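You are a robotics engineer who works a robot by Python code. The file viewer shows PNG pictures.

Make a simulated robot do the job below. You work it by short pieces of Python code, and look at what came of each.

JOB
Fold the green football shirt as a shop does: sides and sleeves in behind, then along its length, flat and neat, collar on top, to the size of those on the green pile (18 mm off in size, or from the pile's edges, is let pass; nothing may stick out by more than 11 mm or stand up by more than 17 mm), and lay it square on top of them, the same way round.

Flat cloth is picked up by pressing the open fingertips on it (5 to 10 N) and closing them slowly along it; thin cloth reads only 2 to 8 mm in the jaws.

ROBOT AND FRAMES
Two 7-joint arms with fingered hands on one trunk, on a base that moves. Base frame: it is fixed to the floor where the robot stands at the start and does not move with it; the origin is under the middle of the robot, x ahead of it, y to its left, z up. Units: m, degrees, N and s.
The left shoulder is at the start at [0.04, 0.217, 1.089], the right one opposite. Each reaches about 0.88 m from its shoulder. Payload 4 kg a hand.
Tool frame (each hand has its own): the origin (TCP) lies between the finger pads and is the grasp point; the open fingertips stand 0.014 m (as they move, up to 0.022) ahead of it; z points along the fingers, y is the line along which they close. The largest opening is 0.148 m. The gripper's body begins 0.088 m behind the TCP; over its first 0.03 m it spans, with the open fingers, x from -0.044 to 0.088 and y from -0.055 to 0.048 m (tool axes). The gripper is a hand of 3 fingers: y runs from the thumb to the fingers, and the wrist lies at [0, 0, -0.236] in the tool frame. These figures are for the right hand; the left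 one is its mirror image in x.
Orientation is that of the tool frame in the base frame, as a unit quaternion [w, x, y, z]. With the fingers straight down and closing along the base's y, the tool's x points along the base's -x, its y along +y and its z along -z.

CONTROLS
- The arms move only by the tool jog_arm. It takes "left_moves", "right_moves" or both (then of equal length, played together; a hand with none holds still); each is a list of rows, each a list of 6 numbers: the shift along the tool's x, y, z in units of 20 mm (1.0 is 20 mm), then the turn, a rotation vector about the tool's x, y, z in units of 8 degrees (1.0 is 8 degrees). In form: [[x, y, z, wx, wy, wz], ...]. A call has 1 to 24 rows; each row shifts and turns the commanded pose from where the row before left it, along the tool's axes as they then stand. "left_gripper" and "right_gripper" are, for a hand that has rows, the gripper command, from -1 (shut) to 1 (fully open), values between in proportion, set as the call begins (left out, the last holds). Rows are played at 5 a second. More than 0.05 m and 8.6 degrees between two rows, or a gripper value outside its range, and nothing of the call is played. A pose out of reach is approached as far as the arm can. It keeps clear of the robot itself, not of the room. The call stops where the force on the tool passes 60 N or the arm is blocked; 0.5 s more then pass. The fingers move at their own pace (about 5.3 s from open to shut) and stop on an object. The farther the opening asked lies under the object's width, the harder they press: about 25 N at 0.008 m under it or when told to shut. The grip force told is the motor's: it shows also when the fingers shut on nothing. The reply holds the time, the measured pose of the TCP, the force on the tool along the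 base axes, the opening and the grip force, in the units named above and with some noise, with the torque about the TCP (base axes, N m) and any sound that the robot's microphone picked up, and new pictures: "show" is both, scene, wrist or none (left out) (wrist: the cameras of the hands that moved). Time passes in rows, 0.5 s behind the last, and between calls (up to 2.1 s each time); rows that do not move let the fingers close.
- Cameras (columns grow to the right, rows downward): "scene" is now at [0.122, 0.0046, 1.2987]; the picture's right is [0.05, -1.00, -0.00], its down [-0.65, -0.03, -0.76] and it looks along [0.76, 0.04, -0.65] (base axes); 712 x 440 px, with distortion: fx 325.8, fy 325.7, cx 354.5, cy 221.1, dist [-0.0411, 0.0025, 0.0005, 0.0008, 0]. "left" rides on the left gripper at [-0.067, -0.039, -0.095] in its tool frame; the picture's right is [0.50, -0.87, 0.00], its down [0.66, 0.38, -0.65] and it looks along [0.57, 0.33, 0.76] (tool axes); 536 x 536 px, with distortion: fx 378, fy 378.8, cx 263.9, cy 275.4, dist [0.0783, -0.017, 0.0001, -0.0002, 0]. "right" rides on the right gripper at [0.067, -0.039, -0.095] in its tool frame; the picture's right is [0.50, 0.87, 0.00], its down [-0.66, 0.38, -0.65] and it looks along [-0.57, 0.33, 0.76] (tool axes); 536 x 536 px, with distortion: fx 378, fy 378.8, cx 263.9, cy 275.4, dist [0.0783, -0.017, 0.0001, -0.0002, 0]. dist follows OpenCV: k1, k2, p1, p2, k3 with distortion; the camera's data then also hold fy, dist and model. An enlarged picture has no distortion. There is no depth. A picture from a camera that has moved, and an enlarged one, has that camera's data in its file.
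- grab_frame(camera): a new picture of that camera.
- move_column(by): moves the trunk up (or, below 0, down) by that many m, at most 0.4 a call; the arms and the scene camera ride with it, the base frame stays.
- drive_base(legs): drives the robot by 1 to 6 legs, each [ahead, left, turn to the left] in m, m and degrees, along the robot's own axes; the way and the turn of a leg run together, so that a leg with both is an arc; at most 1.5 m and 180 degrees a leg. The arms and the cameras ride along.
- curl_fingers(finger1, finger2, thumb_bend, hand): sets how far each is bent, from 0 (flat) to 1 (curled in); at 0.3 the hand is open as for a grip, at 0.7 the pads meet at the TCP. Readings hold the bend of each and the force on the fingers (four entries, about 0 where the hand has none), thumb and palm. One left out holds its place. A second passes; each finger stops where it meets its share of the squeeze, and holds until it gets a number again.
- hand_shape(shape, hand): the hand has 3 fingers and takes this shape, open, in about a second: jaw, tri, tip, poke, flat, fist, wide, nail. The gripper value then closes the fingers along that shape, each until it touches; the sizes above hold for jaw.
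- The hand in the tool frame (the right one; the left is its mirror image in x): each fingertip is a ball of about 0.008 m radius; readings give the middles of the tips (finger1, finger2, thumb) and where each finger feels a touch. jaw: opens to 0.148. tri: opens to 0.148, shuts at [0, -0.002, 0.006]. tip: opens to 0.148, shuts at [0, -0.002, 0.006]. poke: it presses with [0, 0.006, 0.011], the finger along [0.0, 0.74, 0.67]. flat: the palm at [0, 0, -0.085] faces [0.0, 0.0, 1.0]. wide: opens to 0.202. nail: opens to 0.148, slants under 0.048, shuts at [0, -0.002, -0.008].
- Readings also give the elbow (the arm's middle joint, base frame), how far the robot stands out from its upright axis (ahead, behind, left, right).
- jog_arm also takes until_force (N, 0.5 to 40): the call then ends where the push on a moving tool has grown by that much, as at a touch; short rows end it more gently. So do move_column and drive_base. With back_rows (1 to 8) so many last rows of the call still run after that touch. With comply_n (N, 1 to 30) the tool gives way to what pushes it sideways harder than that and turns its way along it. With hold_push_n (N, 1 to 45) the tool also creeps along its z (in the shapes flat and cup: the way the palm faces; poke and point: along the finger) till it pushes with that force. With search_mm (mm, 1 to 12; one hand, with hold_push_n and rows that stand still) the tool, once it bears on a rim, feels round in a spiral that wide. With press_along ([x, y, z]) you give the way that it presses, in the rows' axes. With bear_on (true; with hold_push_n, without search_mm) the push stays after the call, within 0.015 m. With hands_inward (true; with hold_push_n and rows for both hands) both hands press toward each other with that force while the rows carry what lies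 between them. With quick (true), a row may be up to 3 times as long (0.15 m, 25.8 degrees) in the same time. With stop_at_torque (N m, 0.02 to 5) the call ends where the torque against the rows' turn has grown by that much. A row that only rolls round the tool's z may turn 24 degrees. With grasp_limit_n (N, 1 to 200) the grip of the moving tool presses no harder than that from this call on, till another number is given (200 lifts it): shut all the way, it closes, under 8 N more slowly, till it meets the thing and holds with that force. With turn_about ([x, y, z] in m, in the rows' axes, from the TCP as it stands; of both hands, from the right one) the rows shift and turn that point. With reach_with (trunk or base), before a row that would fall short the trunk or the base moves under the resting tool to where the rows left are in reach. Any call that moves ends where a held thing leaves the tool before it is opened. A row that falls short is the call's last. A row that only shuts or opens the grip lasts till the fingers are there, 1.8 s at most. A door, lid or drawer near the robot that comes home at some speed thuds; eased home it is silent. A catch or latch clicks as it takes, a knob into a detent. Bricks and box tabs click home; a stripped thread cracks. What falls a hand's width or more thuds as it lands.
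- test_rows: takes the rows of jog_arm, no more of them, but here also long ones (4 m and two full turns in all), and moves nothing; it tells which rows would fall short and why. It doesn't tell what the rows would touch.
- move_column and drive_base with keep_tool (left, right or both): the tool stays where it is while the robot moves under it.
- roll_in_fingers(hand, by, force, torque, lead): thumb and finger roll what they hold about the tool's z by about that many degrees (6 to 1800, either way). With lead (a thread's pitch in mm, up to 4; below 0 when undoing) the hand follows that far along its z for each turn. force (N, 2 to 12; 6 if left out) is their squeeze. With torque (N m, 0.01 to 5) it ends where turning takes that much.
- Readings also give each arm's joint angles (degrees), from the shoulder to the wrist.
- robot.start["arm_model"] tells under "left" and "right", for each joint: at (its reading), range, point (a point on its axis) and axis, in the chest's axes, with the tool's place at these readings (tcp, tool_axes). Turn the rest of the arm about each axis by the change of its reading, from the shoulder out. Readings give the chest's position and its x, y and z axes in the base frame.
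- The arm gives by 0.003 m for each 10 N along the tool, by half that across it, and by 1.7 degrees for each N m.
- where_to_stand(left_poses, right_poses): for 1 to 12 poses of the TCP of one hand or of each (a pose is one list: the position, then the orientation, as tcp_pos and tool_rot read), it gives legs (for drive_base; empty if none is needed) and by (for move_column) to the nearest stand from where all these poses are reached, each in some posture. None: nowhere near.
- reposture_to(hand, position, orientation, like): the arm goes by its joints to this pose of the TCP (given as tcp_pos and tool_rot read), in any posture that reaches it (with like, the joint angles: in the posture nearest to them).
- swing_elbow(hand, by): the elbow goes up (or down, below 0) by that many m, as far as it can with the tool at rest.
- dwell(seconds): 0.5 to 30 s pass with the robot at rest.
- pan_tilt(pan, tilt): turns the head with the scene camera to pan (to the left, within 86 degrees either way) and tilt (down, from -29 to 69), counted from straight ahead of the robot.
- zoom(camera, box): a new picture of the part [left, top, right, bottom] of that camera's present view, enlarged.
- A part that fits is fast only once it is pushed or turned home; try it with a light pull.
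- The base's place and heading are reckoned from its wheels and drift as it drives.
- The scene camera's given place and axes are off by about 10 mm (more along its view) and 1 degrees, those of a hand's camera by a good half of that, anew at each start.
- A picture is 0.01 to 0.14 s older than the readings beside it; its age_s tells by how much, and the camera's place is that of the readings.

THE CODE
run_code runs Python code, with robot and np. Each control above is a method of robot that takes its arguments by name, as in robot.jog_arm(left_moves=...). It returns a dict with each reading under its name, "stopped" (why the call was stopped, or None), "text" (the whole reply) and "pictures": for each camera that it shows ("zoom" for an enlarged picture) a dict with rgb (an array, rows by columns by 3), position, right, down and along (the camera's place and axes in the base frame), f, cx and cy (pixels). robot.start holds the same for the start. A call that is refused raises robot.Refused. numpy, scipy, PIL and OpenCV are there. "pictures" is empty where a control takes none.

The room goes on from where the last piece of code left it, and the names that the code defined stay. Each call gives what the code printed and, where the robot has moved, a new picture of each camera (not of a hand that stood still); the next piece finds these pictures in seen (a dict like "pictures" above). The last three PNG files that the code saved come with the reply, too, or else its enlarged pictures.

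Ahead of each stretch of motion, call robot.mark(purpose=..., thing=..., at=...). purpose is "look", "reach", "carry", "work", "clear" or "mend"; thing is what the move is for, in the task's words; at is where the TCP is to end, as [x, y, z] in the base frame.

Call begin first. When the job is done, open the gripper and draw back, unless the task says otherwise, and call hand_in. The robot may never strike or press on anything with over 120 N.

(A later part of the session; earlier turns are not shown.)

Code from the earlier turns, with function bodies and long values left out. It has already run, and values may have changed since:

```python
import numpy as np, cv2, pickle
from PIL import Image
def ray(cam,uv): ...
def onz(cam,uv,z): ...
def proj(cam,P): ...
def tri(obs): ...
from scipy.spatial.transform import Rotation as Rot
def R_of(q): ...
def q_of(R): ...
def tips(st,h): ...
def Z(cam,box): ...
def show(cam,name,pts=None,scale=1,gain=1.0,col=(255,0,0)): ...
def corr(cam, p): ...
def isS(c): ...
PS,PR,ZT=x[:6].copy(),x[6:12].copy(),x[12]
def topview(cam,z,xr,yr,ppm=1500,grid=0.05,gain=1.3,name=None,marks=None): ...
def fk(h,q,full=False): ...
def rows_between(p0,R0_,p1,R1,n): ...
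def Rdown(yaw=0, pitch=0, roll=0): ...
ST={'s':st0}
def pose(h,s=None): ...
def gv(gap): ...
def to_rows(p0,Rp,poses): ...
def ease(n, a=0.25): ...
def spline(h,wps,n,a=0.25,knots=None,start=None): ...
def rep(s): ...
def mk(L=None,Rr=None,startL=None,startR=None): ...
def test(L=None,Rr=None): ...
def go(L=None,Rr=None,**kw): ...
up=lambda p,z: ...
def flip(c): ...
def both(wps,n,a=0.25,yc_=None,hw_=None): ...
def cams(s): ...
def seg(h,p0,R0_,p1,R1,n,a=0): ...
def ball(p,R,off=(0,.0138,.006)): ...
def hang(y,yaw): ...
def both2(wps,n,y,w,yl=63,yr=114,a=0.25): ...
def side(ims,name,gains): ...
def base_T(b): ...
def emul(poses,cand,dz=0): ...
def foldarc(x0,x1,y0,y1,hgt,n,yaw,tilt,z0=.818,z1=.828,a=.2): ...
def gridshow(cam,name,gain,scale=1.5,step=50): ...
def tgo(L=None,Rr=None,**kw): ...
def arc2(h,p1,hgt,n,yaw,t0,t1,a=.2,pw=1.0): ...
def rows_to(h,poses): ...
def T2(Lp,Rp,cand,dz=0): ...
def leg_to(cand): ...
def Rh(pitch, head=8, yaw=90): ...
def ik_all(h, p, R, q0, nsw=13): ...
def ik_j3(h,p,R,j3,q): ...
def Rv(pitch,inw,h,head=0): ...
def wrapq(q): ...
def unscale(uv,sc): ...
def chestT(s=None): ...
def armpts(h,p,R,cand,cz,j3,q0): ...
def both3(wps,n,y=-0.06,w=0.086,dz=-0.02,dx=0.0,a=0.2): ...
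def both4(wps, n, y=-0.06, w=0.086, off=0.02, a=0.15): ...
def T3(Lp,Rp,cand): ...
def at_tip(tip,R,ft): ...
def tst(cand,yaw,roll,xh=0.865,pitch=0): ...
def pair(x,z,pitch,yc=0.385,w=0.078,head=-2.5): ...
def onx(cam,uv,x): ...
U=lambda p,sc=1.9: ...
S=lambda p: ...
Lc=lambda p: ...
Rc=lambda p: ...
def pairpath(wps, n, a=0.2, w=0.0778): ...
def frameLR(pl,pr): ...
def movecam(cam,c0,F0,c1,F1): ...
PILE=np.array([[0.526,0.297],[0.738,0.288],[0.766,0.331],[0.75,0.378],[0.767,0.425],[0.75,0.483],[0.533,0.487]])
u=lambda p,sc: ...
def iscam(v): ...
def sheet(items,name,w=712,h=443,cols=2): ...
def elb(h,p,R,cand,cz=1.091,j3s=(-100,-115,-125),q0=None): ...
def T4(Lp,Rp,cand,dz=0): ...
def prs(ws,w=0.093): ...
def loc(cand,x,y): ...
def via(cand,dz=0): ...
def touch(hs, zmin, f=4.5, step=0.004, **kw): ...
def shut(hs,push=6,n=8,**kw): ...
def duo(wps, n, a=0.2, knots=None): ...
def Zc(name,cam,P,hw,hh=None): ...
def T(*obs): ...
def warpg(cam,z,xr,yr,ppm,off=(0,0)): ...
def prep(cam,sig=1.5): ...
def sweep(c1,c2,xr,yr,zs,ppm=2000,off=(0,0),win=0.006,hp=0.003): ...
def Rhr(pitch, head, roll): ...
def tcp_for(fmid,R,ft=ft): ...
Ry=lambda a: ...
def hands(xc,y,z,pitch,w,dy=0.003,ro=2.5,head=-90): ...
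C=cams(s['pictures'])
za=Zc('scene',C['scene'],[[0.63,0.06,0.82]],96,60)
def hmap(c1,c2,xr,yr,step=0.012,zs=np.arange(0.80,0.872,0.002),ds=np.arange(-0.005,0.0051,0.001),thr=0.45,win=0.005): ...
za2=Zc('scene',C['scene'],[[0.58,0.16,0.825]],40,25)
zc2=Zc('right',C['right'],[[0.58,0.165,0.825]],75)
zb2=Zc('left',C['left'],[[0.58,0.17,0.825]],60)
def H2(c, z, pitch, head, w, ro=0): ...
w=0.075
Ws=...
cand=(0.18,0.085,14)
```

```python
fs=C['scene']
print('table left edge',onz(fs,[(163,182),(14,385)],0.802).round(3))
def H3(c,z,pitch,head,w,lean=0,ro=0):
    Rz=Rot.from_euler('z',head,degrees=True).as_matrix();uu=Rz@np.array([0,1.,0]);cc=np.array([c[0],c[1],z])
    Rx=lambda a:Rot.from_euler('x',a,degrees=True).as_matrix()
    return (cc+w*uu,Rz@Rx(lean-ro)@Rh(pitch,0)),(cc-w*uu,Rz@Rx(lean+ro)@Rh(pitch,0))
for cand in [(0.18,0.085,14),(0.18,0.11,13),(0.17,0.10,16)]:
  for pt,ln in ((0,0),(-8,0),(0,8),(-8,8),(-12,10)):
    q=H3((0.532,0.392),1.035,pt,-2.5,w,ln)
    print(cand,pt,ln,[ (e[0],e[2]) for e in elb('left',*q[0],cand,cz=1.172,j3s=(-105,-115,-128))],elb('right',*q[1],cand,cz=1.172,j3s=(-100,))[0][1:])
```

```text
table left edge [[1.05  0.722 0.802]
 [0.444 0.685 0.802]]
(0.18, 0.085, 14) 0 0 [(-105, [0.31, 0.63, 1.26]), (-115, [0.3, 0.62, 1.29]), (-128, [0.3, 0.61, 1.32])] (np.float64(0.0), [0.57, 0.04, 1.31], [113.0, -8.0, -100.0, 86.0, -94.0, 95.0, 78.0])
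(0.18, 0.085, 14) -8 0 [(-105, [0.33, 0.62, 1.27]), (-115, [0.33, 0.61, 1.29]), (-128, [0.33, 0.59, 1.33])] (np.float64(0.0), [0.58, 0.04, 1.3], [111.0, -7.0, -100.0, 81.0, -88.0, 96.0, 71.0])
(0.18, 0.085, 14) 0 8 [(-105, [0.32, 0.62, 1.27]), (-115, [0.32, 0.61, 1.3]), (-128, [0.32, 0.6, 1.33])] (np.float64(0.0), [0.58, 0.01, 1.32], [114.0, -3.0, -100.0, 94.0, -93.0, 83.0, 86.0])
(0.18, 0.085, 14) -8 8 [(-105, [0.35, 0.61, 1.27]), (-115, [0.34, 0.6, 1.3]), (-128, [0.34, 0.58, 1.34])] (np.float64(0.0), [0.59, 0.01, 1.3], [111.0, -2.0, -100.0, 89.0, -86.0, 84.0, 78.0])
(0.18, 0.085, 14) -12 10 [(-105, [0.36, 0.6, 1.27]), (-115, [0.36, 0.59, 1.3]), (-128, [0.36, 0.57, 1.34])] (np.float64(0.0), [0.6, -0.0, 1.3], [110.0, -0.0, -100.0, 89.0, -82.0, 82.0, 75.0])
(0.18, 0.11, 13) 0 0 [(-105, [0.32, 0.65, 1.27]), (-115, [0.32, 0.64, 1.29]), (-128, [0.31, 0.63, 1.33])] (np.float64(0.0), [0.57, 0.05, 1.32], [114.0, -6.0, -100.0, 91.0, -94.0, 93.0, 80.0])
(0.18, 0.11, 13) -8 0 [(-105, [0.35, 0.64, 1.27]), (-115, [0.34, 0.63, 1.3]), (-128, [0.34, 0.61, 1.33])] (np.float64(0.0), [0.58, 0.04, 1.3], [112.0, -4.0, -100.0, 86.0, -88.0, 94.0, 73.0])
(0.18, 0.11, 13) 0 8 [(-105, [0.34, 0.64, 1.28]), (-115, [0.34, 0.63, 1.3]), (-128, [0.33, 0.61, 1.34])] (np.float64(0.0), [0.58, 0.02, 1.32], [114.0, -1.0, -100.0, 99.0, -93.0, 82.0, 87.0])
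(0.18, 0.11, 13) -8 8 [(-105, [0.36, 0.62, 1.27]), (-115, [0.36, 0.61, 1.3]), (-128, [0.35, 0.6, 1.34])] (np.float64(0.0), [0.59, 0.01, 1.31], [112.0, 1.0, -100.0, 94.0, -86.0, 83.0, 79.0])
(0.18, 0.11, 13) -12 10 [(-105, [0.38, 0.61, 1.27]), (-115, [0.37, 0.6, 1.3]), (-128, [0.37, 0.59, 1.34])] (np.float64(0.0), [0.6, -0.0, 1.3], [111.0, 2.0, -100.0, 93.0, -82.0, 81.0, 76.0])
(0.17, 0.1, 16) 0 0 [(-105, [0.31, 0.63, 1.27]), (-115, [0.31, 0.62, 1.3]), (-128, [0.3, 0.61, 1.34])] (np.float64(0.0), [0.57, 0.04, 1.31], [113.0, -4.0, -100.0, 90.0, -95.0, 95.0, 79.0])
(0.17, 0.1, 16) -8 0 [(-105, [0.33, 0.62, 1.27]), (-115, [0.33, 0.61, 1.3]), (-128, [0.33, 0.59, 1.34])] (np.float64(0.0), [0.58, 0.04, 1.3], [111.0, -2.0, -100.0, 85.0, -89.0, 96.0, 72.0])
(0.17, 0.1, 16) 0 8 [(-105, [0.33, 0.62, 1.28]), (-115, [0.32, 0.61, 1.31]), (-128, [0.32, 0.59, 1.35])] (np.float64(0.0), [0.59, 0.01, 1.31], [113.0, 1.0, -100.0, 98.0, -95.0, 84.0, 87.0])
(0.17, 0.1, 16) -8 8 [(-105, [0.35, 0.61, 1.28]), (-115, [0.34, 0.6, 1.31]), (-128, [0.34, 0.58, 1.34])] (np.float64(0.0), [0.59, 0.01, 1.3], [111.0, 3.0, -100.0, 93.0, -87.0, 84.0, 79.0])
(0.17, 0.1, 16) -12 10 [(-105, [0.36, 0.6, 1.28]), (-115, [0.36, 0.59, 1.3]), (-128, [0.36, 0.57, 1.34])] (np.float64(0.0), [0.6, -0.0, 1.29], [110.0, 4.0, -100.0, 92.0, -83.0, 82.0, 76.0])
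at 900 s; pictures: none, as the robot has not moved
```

```python
z1=corr(Z('scene',[0,140,240,440]),PS);show(z1,'a.png',scale=1.8,gain=2.4,pts=[[x,y,0.802] for x in (0.45,0.6,0.8,1.0) for y in (0.69,0.72)])
for cand in [(0.18,0.085,14),(0.18,0.095,14)]:
  for cz in (1.172,1.12):
    for pt,ln in ((-8,0),(-8,6)):
        q=H3((0.538,0.392),1.035,pt,-2.5,w,ln)
        print(cand,cz,pt,ln,[ (e[0],e[1],e[2]) for e in elb('left',*q[0],cand,cz=cz,j3s=(-125,-135,-143))])
```

```text
(0.18, 0.085, 14) 1.172 -8 0 [(-125, np.float64(0.0), [0.33, 0.6, 1.32]), (-135, np.float64(0.0), [0.33, 0.58, 1.35]), (-143, np.float64(0.0), [0.33, 0.56, 1.37])]
(0.18, 0.085, 14) 1.172 -8 6 [(-125, np.float64(0.0), [0.34, 0.59, 1.33]), (-135, np.float64(0.0), [0.34, 0.57, 1.35]), (-143, np.float64(0.0), [0.34, 0.55, 1.38])]
(0.18, 0.085, 14) 1.12 -8 0 [(-125, np.float64(0.0), [0.32, 0.59, 1.29]), (-135, np.float64(0.0), [0.32, 0.57, 1.32]), (-143, np.float64(0.0), [0.32, 0.55, 1.34])]
(0.18, 0.085, 14) 1.12 -8 6 [(-125, np.float64(0.0), [0.33, 0.58, 1.3]), (-135, np.float64(0.0), [0.33, 0.56, 1.33]), (-143, np.float64(0.0), [0.33, 0.54, 1.35])]
(0.18, 0.095, 14) 1.172 -8 0 [(-125, np.float64(0.0), [0.34, 0.6, 1.32]), (-135, np.float64(0.0), [0.34, 0.59, 1.35]), (-143, np.float64(0.0), [0.34, 0.57, 1.37])]
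(0.18, 0.095, 14) 1.172 -8 6 [(-125, np.float64(0.0), [0.35, 0.59, 1.33]), (-135, np.float64(0.0), [0.34, 0.57, 1.36]), (-143, np.float64(0.0), [0.35, 0.55, 1.38])]
(0.18, 0.095, 14) 1.12 -8 0 [(-125, np.float64(0.0), [0.33, 0.59, 1.3]), (-135, np.float64(0.0), [0.32, 0.57, 1.32]), (-143, np.float64(0.0), [0.32, 0.56, 1.35])]
(0.18, 0.095, 14) 1.12 -8 6 [(-125, np.float64(0.0), [0.33, 0.58, 1.3]), (-135, np.float64(0.0), [0.33, 0.56, 1.33]), (-143, np.float64(0.0), [0.33, 0.54, 1.35])]
at 900 s; pictures: a.png
```

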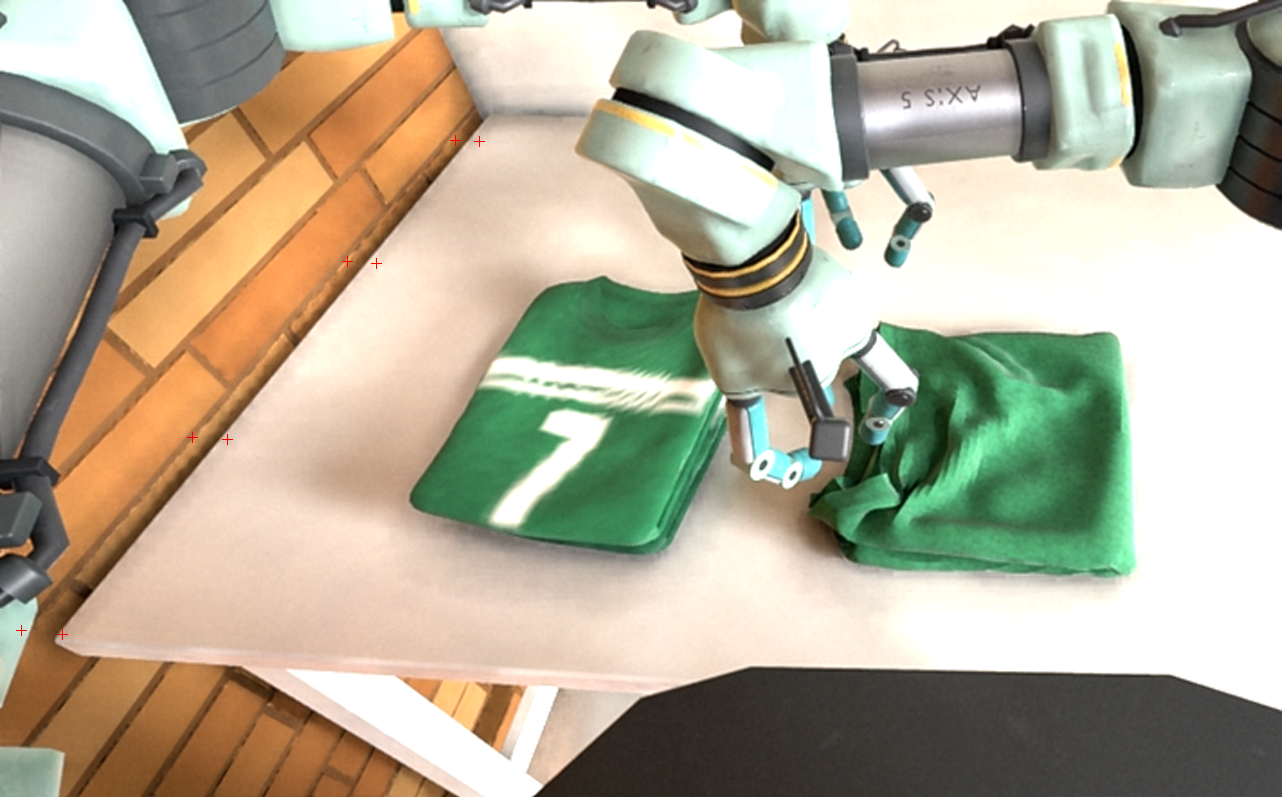

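```python
cand=(0.179,0.092,13.5)
Ws=[H3((0.631,0.184),0.82,12,-90,w,0,2),H3((0.631,0.148),0.82,21,-90,w,0,2),H3((0.631,0.12),0.92,10,-90,w),H3((0.63,0.12),1.04,0,-86,w),H3((0.61,0.20),1.07,0,-65,w),H3((0.575,0.31),1.07,-4,-32,w),H3((0.538,0.39),1.06,-8,-3,w),H3((0.538,0.392),1.03,-8,-2.5,w),H3((0.62,0.388),0.955,-8,-2.5,w),H3((0.72,0.384),0.865,-8,-2.5,w),H3((0.745,0.382),0.875,-2,-2.5,w)]
print(T4([q[0] for q in Ws],[q[1] for q in Ws],cand))
robot.mark(purpose='reach',thing='open end of the folded shirt (shoulders and hem)',at=[0.706,0.184,0.82])
s=rep(robot.drive_base(legs=[leg_to(cand)],keep_tool='both'))
C=cams(s['pictures'])
za=Zc('scene',C['scene'],[[0.64,0.22,0.82]],176,110);show(za,'a.png',scale=1.5,gain=2.6)
topview(za,0.82,(0.48,0.80),(-0.08,0.26),ppm=2800,grid=0.02,gain=2.6,name='b.png')
topview(za,0.838,(0.48,0.80),(0.24,0.54),ppm=2800,grid=0.02,gain=2.6,name='c.png',marks=PILE)
print(np.round(PILE,3))
```

```text
every row is in reach | 
t 902.2 stopped None base [0.1754, 0.0922, 13.5] chest z 1.1721
left [0.7159, 0.1786, 0.94] z [-0.04 -0.14 -0.99] y [-0.01  0.99 -0.14] F [1.2, -0.4, 0.3] gap 0.034 gf 0.0 ff [0.0, 0.0, 0.0, 0.0, 0.0, 0.1] q [101.3, 4.2, -110.2, 70.4, -89.6, 84.8, -67.8] elb [0.518, 0.396, 1.235]
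right [0.562, 0.1724, 0.9397] z [ 0.04 -0.14 -0.99] y [-0.    0.99 -0.14] F [0.1, 1.3, 0.7] gap 0.0327 gf 0.0 ff [0.0, 0.0, 0.0, 0.0, 0.1, 0.0] q [89.2, 11.1, -88.5, 111.5, -132.7, 123.9, 160.6] elb [0.632, -0.063, 1.168]
[[0.526 0.297]
 [0.738 0.288]
 [0.766 0.331]
 [0.75  0.378]
 [0.767 0.425]
 [0.75  0.483]
 [0.533 0.487]]
at 902 s; pictures: scene, a.png, b.png, c.png
```

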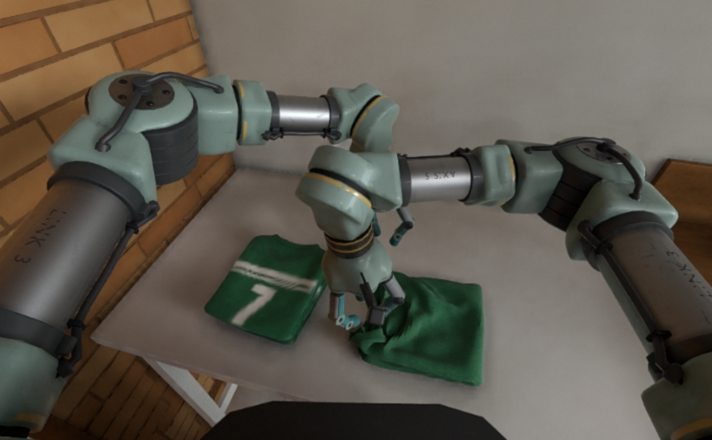

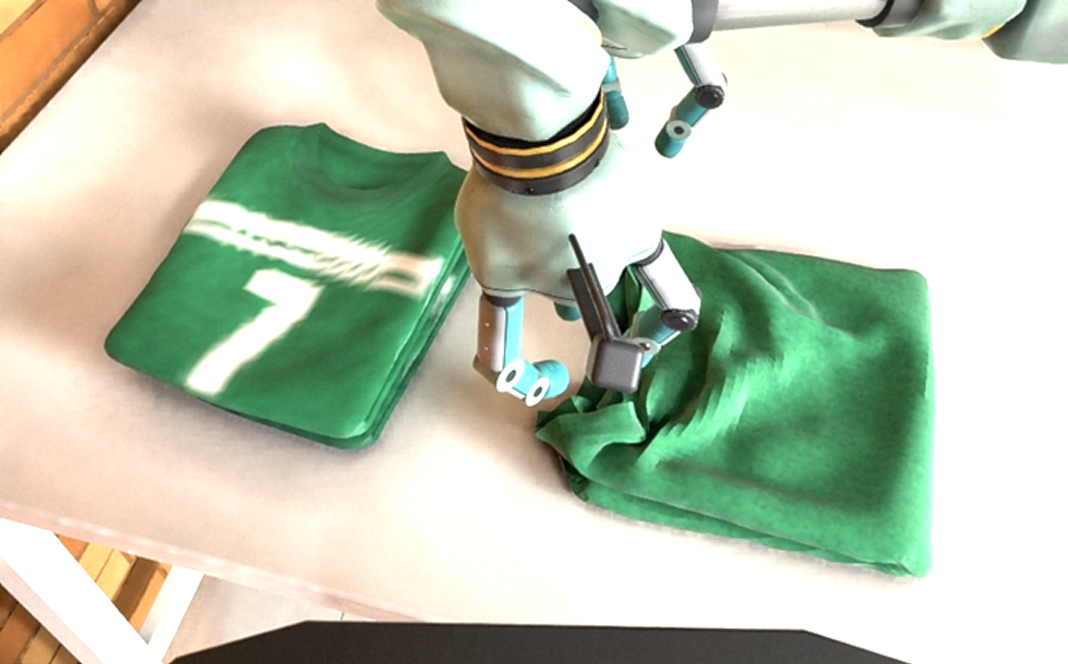

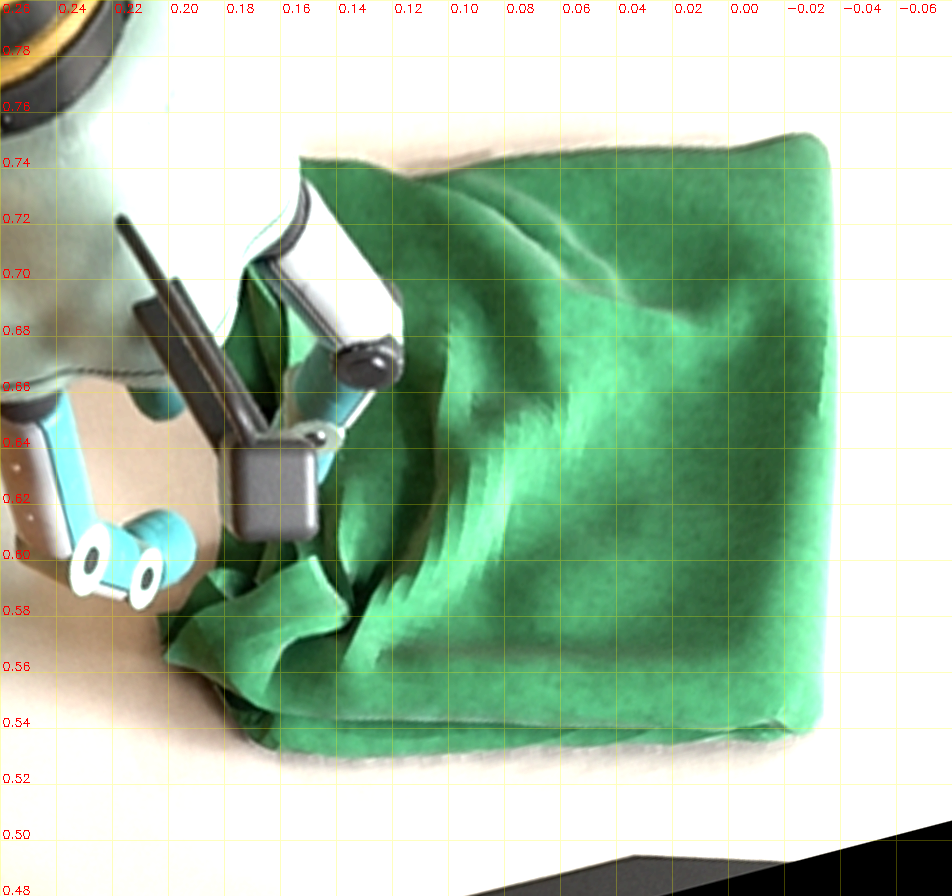

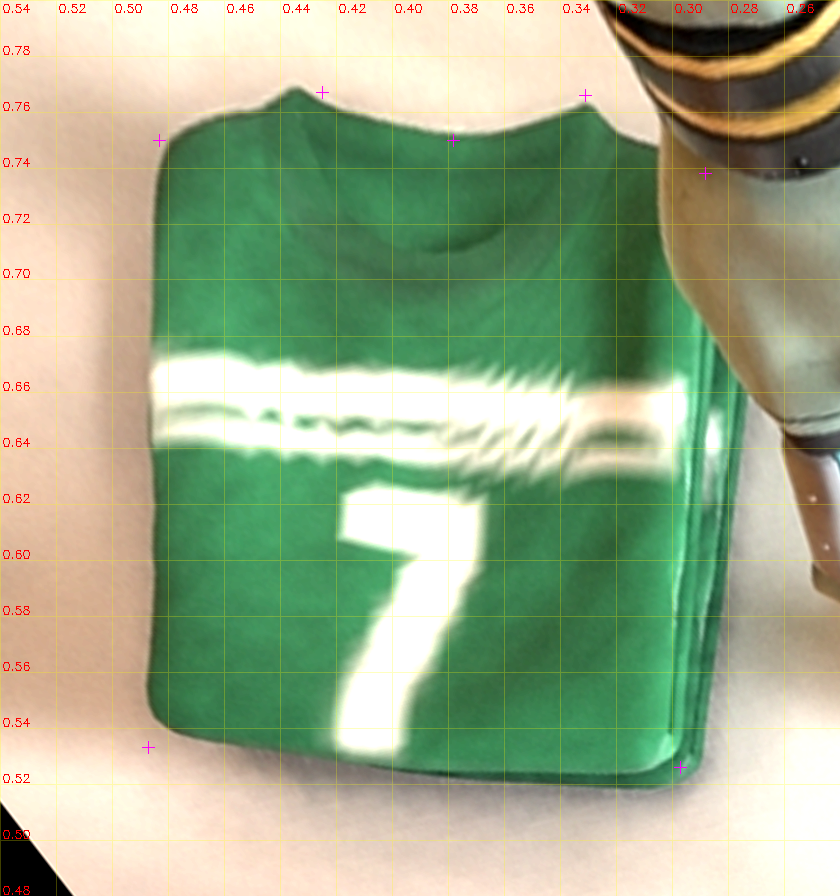

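```python
qL,qR=H3((0.633,0.198),0.868,12,-90,0.0765,0,2)
s=tgo(spline('left',[qL],8),spline('right',[qR],8),left_gripper=gv(0.068),right_gripper=gv(0.068),show='both')
C=cams(s['pictures'])
tl=tips(s,'left');tr=tips(s,'right');print(tl.round(3),tr.round(3),s['left_fingertips'],s['right_fingertips'])
a_=topview(C['left'],0.812,(0.62,0.78),(0.09,0.25),ppm=3500,grid=0.02,gain=5,marks=list(tl))
b_=topview(C['right'],0.812,(0.48,0.64),(0.09,0.25),ppm=3500,grid=0.02,gain=2.6,marks=list(tr))
h=min(a_.shape[0],b_.shape[0]);Image.fromarray(np.hstack([a_[:h],b_[:h]])).save('a.png')
show(C['left'],'b.png',scale=1.6,gain=5,pts=[up(t,0.81) for t in tl]);show(C['right'],'c.png',scale=1.6,gain=2.6,pts=[up(t,0.81) for t in tr])
```

```text
t 904.3 stopped None base [0.1754, 0.0922, 13.5] chest z 1.1721
left [0.7095, 0.199, 0.8676] z [-0.03 -0.21 -0.98] y [-0.01  0.98 -0.21] F [2.0, -0.6, 0.8] gap 0.068 gf 0.1 ff [0.0, 0.0, 0.0, 0.0, 0.1, 0.0] q [93.4, 9.0, -110.6, 73.5, -92.0, 75.8, -66.1] elb [0.515, 0.426, 1.184]
right [0.5566, 0.1986, 0.8682] z [ 0.04 -0.2  -0.98] y [ 0.    0.98 -0.2 ] F [-0.1, 0.2, 1.6] gap 0.067 gf 0.0 ff [0.0, 0.1, 0.1, 0.0, 0.0, 0.0] q [83.0, 4.4, -95.2, 102.9, -137.3, 120.8, 161.3] elb [0.621, -0.022, 1.125]
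[[0.745 0.218 0.857]
 [0.673 0.218 0.859]
 [0.71  0.157 0.871]] [[0.52  0.217 0.857]
 [0.592 0.218 0.859]
 [0.557 0.156 0.87 ]] [[-0.0361, 0.0208, 0.0055], [0.036, 0.021, 0.006], [-0.0003, -0.0417, 0.0054]] [[0.0364, 0.0202, 0.0061], [-0.0355, 0.0213, 0.0063], [0.0001, -0.0422, 0.0066]]
at 904 s; pictures: scene, right, left, a.png, b.png, c.png
```

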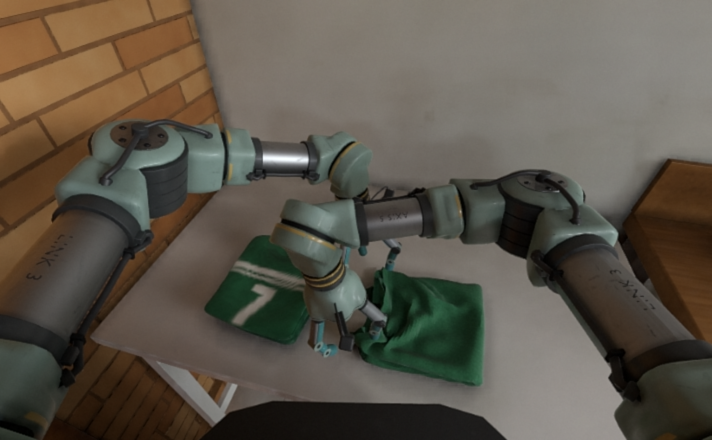

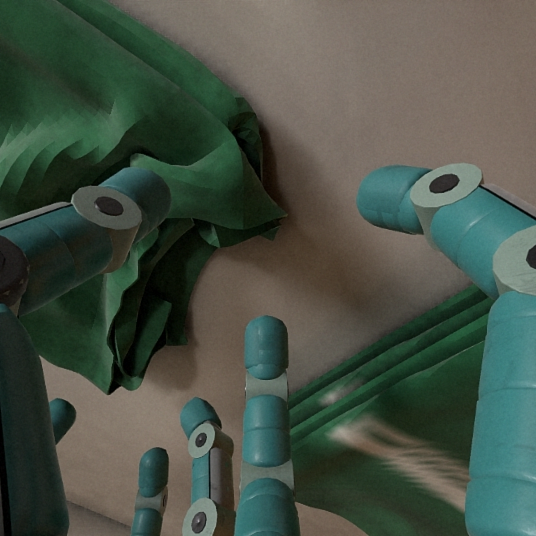

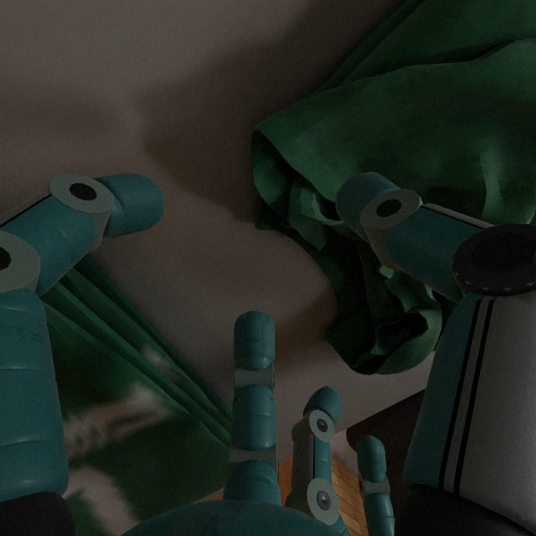

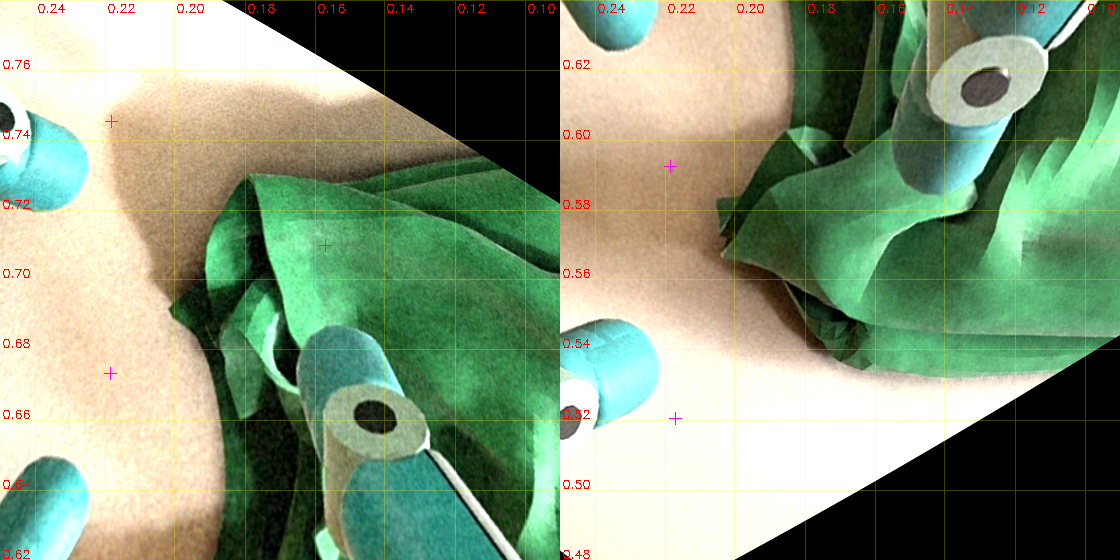

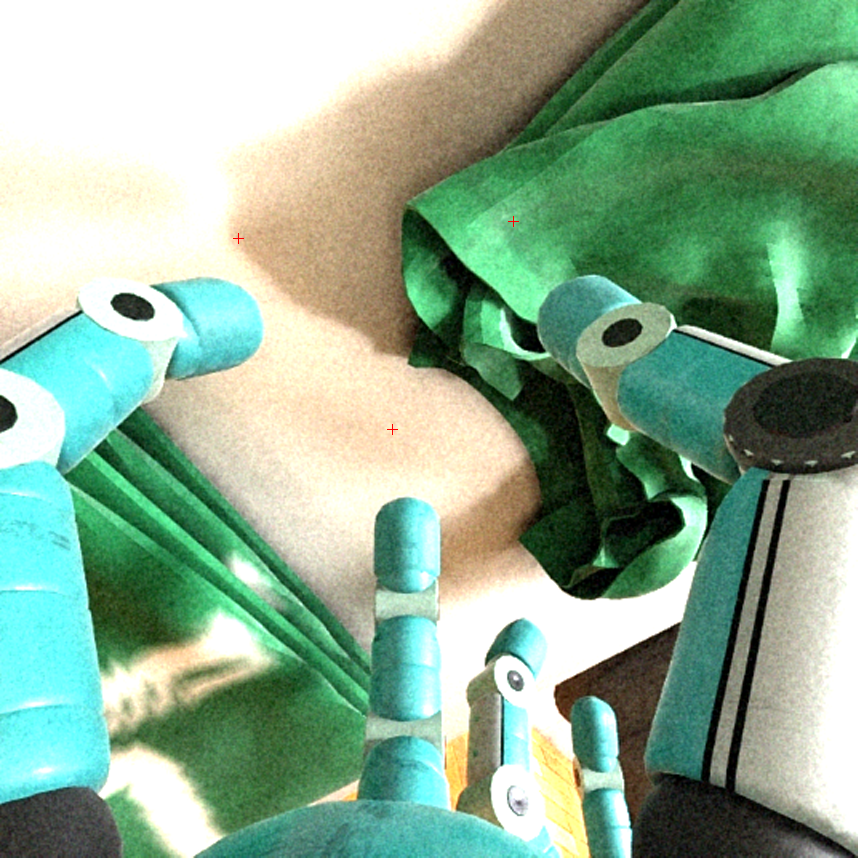

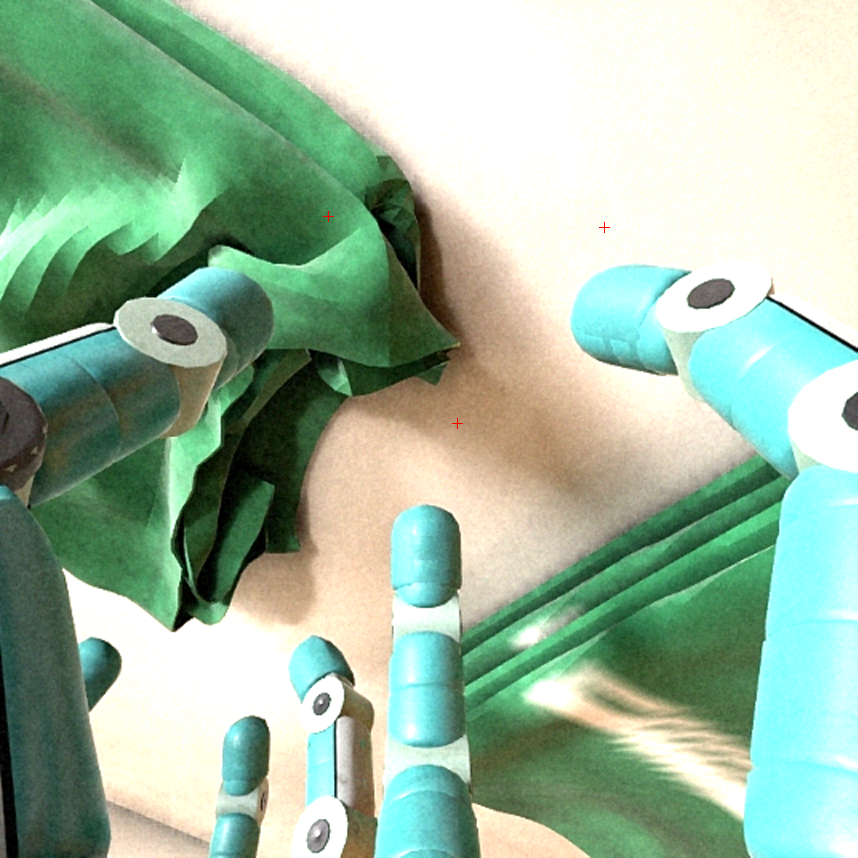

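```python
q1=H3((0.6325,0.201),0.839,12,-90,0.074,0,1);q2=H3((0.6315,0.185),0.825,12,-90,0.0715,0,0.5)
s=tgo(spline('left',[q1[0],q2[0]],7),spline('right',[q1[1],q2[1]],7))
F0={h:np.array(s[h+'_wrist_force']) for h in ('left','right')}
s=touch(['left','right'],0.815,f=4.5,step=0.003,show='both')
print(tips(s,'left').round(4),tips(s,'right').round(4))
C=cams(s['pictures'])
show(C['left'],'b.png',scale=1.6,gain=5);show(C['right'],'c.png',scale=1.6,gain=2.6)
```

```text
t 906.2 stopped None base [0.1754, 0.0922, 13.5] chest z 1.1721
left [0.703, 0.1847, 0.8256] z [-0.01 -0.21 -0.98] y [-0.    0.98 -0.21] F [2.2, -0.5, 0.9] gap 0.068 gf 0.1 ff [0.0, 0.0, 0.1, 0.1, 0.1, 0.0] q [89.2, 7.8, -111.6, 74.1, -95.2, 70.7, -61.5] elb [0.517, 0.419, 1.157]
right [0.5597, 0.1846, 0.8249] z [ 0.01 -0.21 -0.98] y [ 0.    0.98 -0.21] F [0.1, 1.1, 1.2] gap 0.067 gf 0.0 ff [0.1, 0.0, 0.0, 0.0, 0.0, 0.0] q [78.3, 6.4, -97.5, 101.3, -139.2, 117.4, 160.8] elb [0.619, -0.036, 1.095]
t 907.7 stopped stopped in row 4 (right hand): the force on the tool changed by as much as was asked; the commanded pose now lies on the row's line, as far along as the tool got base [0.1754, 0.0922, 13.5] chest z 1.172
left [0.7032, 0.1844, 0.8194] z [-0.01 -0.21 -0.98] y [-0.    0.98 -0.21] F [1.6, -0.8, 2.2] gap 0.068 gf 0.0 ff [1.3, 0.1, 0.0, 0.0, 0.1, 0.0] q [88.5, 7.5, -111.7, 73.6, -95.4, 70.2, -61.5] elb [0.517, 0.418, 1.152]
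right [0.5595, 0.1852, 0.8205] z [ 0.01 -0.21 -0.98] y [ 0.    0.98 -0.21] F [-0.2, 0.1, 2.4] gap 0.0678 gf 0.0 ff [0.5, 0.6, 0.0, 0.0, 0.0, 0.0] q [77.9, 6.3, -97.8, 100.9, -139.4, 117.0, 160.7] elb [0.618, -0.035, 1.092]
[[0.7392 0.2035 0.8092]
 [0.6671 0.2037 0.8096]
 [0.7035 0.1425 0.8228]] [[0.5232 0.2045 0.8098]
 [0.5951 0.2046 0.8101]
 [0.5592 0.1426 0.8229]]
at 908 s; pictures: scene, right, left, b.png, c.png
```

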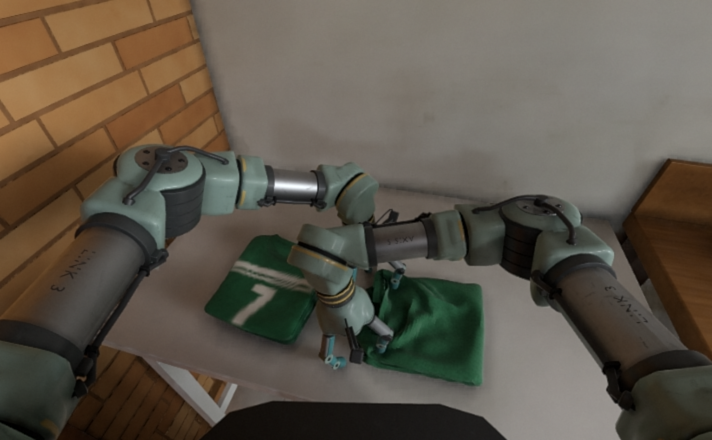

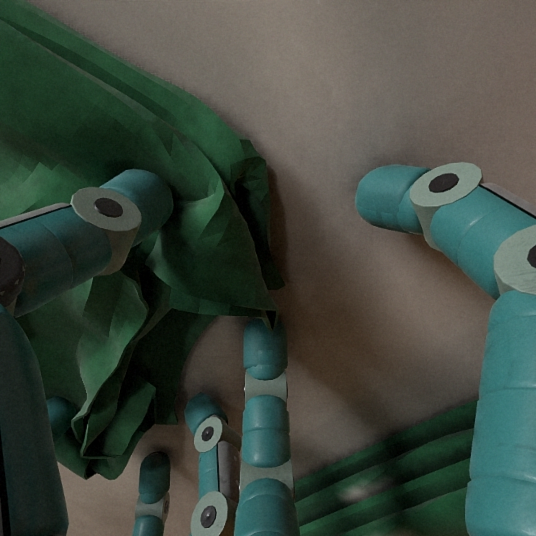

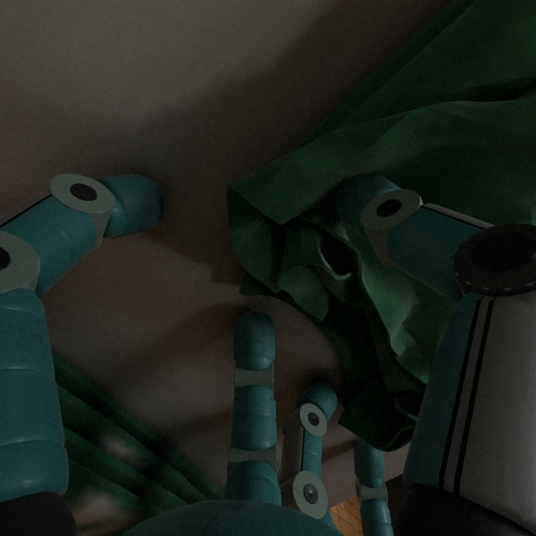

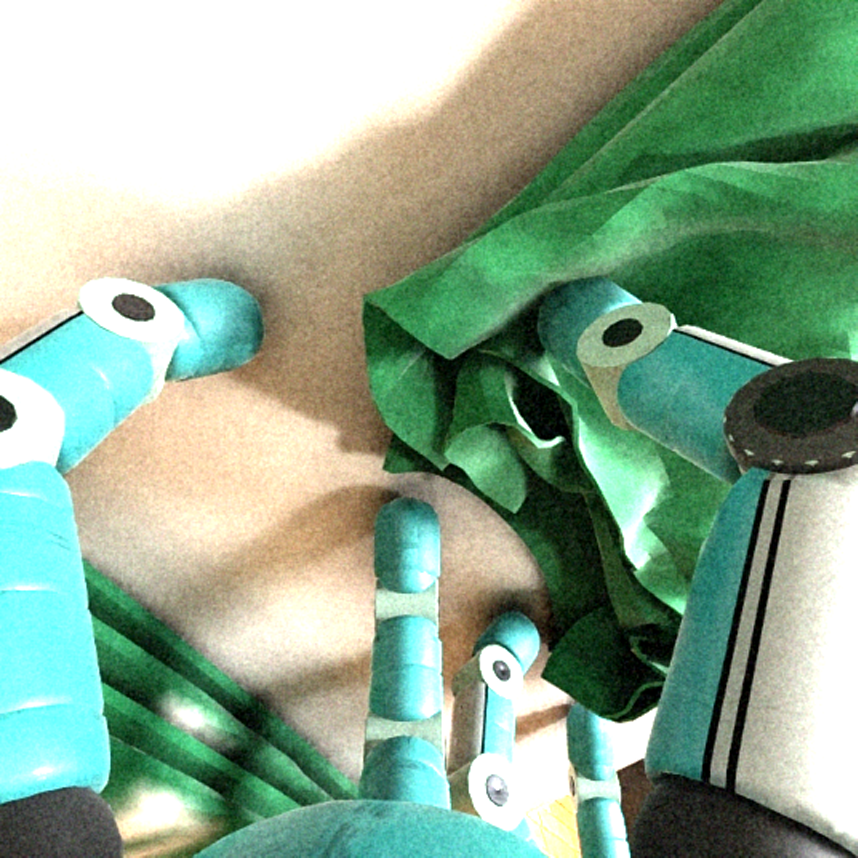

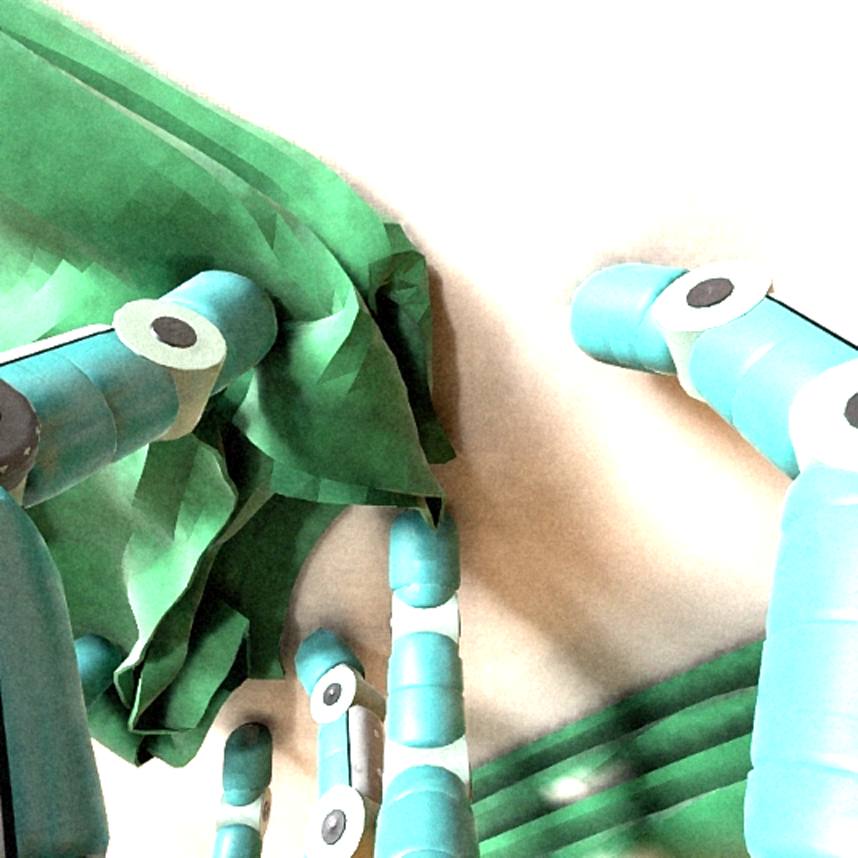

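```python
def closing(h,ro,g0=0.068,n=15,press=0.0014):
    p0,R0_=pose(h);t=tips(ST['s'],h);zt=t[:2,2].mean()-press;yth=t[2,1];out=[]
    for k in range(1,n+1):
        g=max(g0-0.028*0.2*k,0.005);fy=0.004+0.25*g;ty=0.008+0.5*g;d=fy+ty
        p=float(np.clip(np.degrees(np.arcsin(0.0085/d)),12,22))
        R=H3((0,0),0,p,-90,0,0,ro)[0 if h=='left' else 1][1]
        f=R@np.array([0,fy,0.006]);th=R@np.array([0,-ty,0.006])
        out.append((np.array([p0[0],yth-th[1]+0.003*k/n,zt-f[2]]),R))
    return out
L=closing('left',0.3);Rr=closing('right',0.3)
print(np.round([q[0] for q in L],4)[[0,4,8,10,11,14]])
robot.mark(purpose='reach',thing='open end of the folded shirt: pinch shoulders and hem together',at=L[-1][0].tolist())
s=tgo(L,Rr,left_gripper=-1,right_gripper=-1,show='both')
print(tips(s,'left').round(4),tips(s,'right').round(4))
C=cams(s['pictures'])
show(C['left'],'b.png',scale=1.6,gain=5);show(C['right'],'c.png',scale=1.6,gain=2.6)
za=Zc('scene',C['scene'],[[0.63,0.08,0.82]],96,60);show(za,'a.png',scale=1.5,gain=2.8)
```

```text
[[0.7032 0.1823 0.818 ]
 [0.7032 0.1721 0.8168]
 [0.7032 0.1621 0.8165]
 [0.7032 0.1573 0.8157]
 [0.7032 0.1569 0.8155]
 [0.7032 0.1575 0.8155]]
t 911.2 stopped None base [0.1754, 0.0922, 13.5] chest z 1.1721
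left [0.7022, 0.1568, 0.8174] z [-0.   -0.38 -0.93] y [-0.    0.93 -0.38] F [0.1, -0.6, 4.1] gap 0.0057 gf 24.6 ff [0.0, 0.0, 0.1, 0.0, 0.0, 0.1] q [83.8, 10.0, -106.1, 73.7, -92.0, 64.9, -64.0] elb [0.51, 0.431, 1.126]
right [0.5601, 0.1575, 0.8183] z [ 0.01 -0.37 -0.93] y [ 0.01  0.93 -0.37] F [1.6, 1.5, 6.6] gap 0.0086 gf 24.3 ff [0.0, 0.0, 0.0, 0.0, 0.0, 0.0] q [80.3, 4.0, -103.2, 97.6, -137.1, 122.2, 157.5] elb [0.617, -0.021, 1.104]
[[0.7099 0.1581 0.81  ]
 [0.6936 0.1588 0.8097]
 [0.7023 0.1426 0.8174]] [[0.551  0.1619 0.8113]
 [0.5721 0.1605 0.8114]
 [0.5604 0.1486 0.8171]]
at 911 s; pictures: scene, right, left, b.png, c.png, a.png
```

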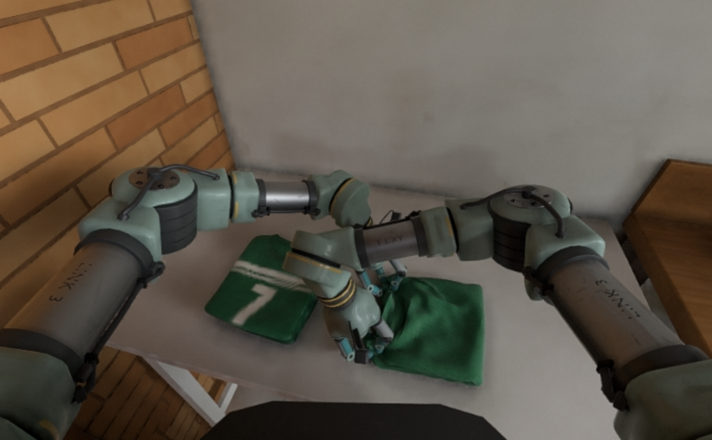

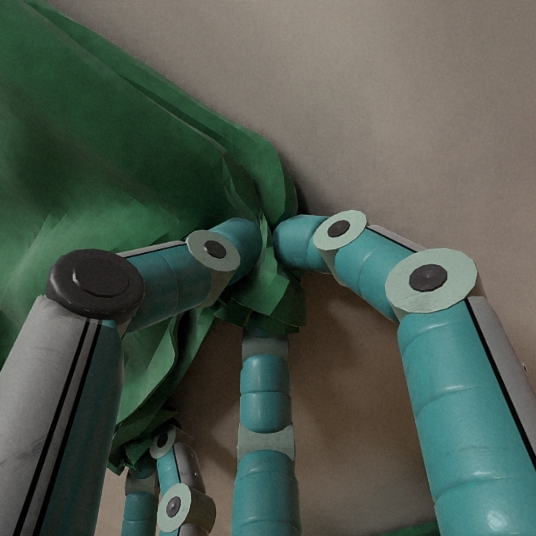

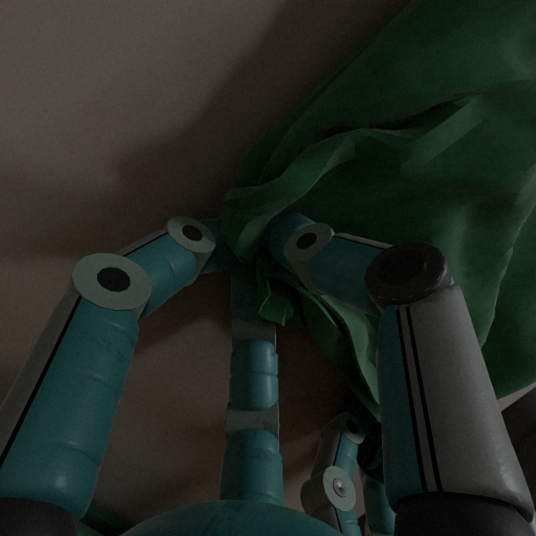

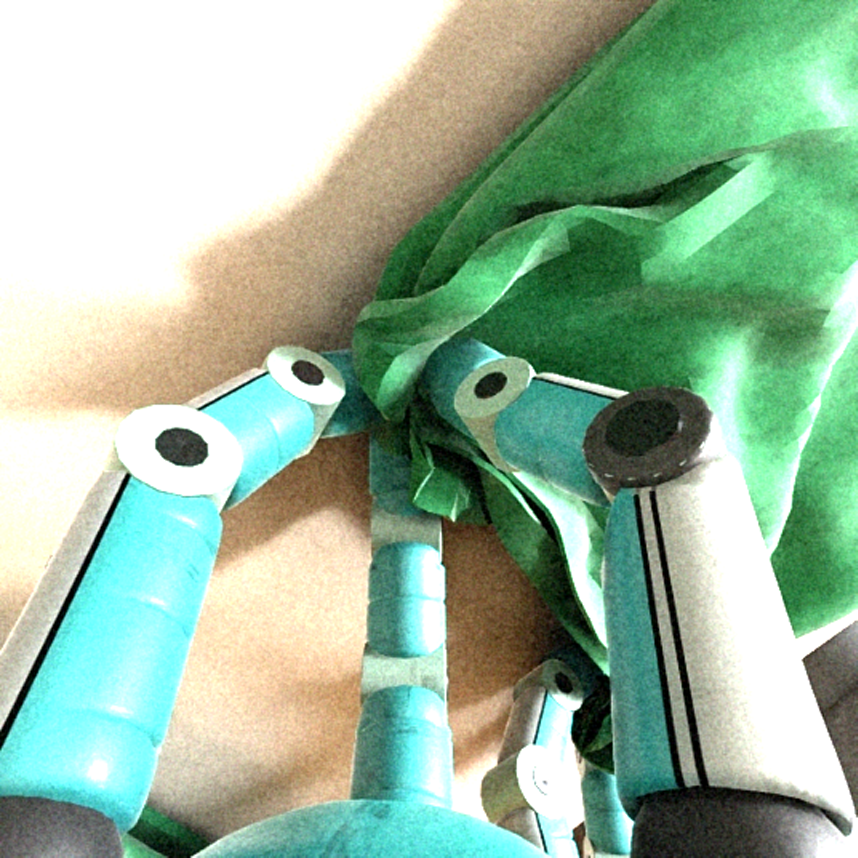

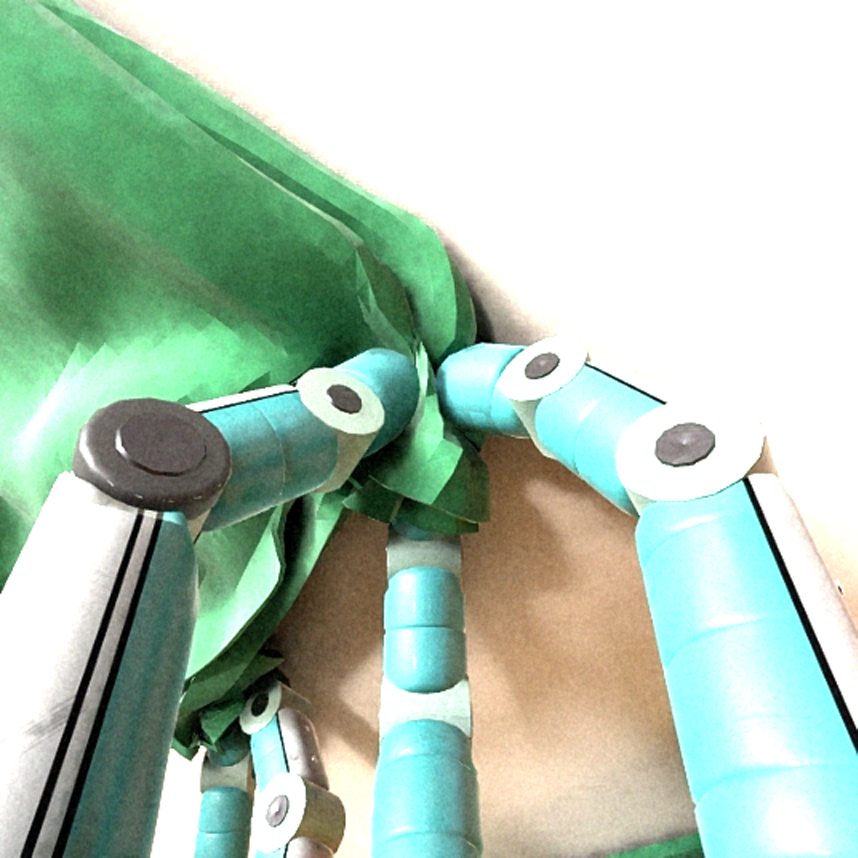

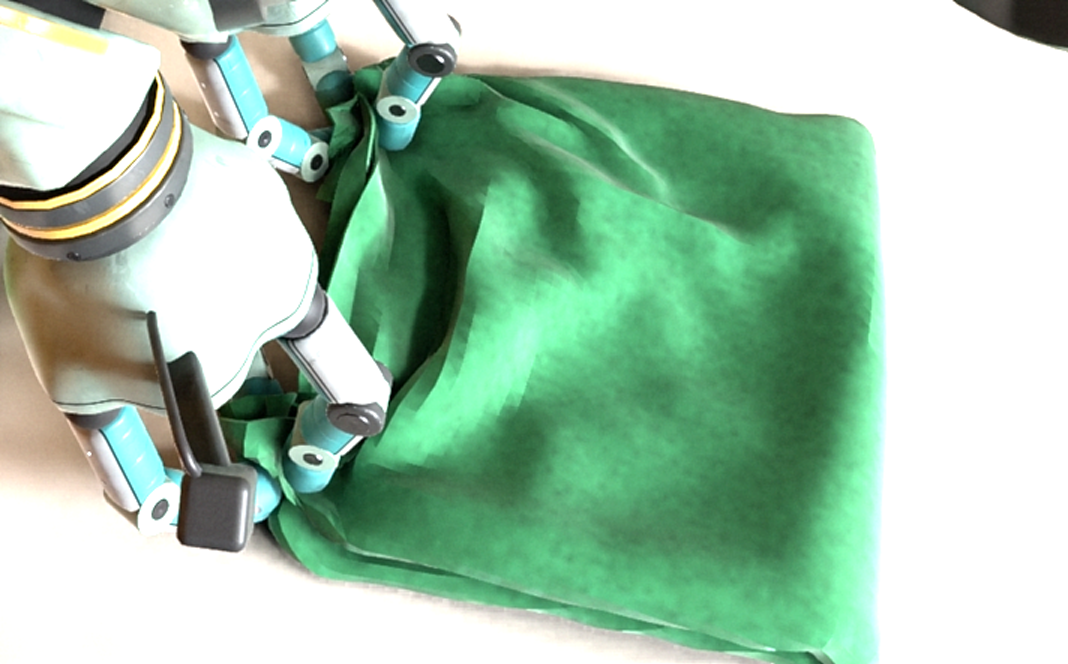

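```python
robot.mark(purpose='carry',thing='folded shirt to the green pile',at=[0.72,0.456,0.87])
q=H3((0.6312,0.150),0.868,18,-90,0.0715,0,0.3)
s=tgo(spline('left',[q[0]],6),spline('right',[q[1]],6),show='both')
C=cams(s['pictures'])
show(C['left'],'b.png',scale=1.6,gain=5);show(C['right'],'c.png',scale=1.6,gain=2.6)
za=Zc('scene',C['scene'],[[0.63,0.08,0.83]],96,60);show(za,'a.png',scale=1.5,gain=2.8)
```

```text
t 913.1 stopped None base [0.1754, 0.0922, 13.5] chest z 1.1721
left [0.7024, 0.1506, 0.8656] z [-0.01 -0.31 -0.95] y [-0.    0.95 -0.31] F [-0.6, -1.0, -0.4] gap 0.0057 gf 25.0 ff [0.1, 0.0, 0.1, 0.0, 0.0, 0.0] q [90.7, 8.1, -107.0, 76.6, -92.6, 70.2, -60.1] elb [0.517, 0.421, 1.169]
right [0.5601, 0.1493, 0.8662] z [ 0.   -0.31 -0.95] y [ 0.    0.95 -0.31] F [2.7, 0.1, 0.3] gap 0.0084 gf 25.1 ff [0.0, 0.0, 0.0, 0.1, 0.1, 0.0] q [84.4, 8.3, -98.4, 105.3, -134.7, 123.6, 158.7] elb [0.627, -0.046, 1.133]
at 913 s; pictures: scene, right, left, b.png, c.png, a.png
```

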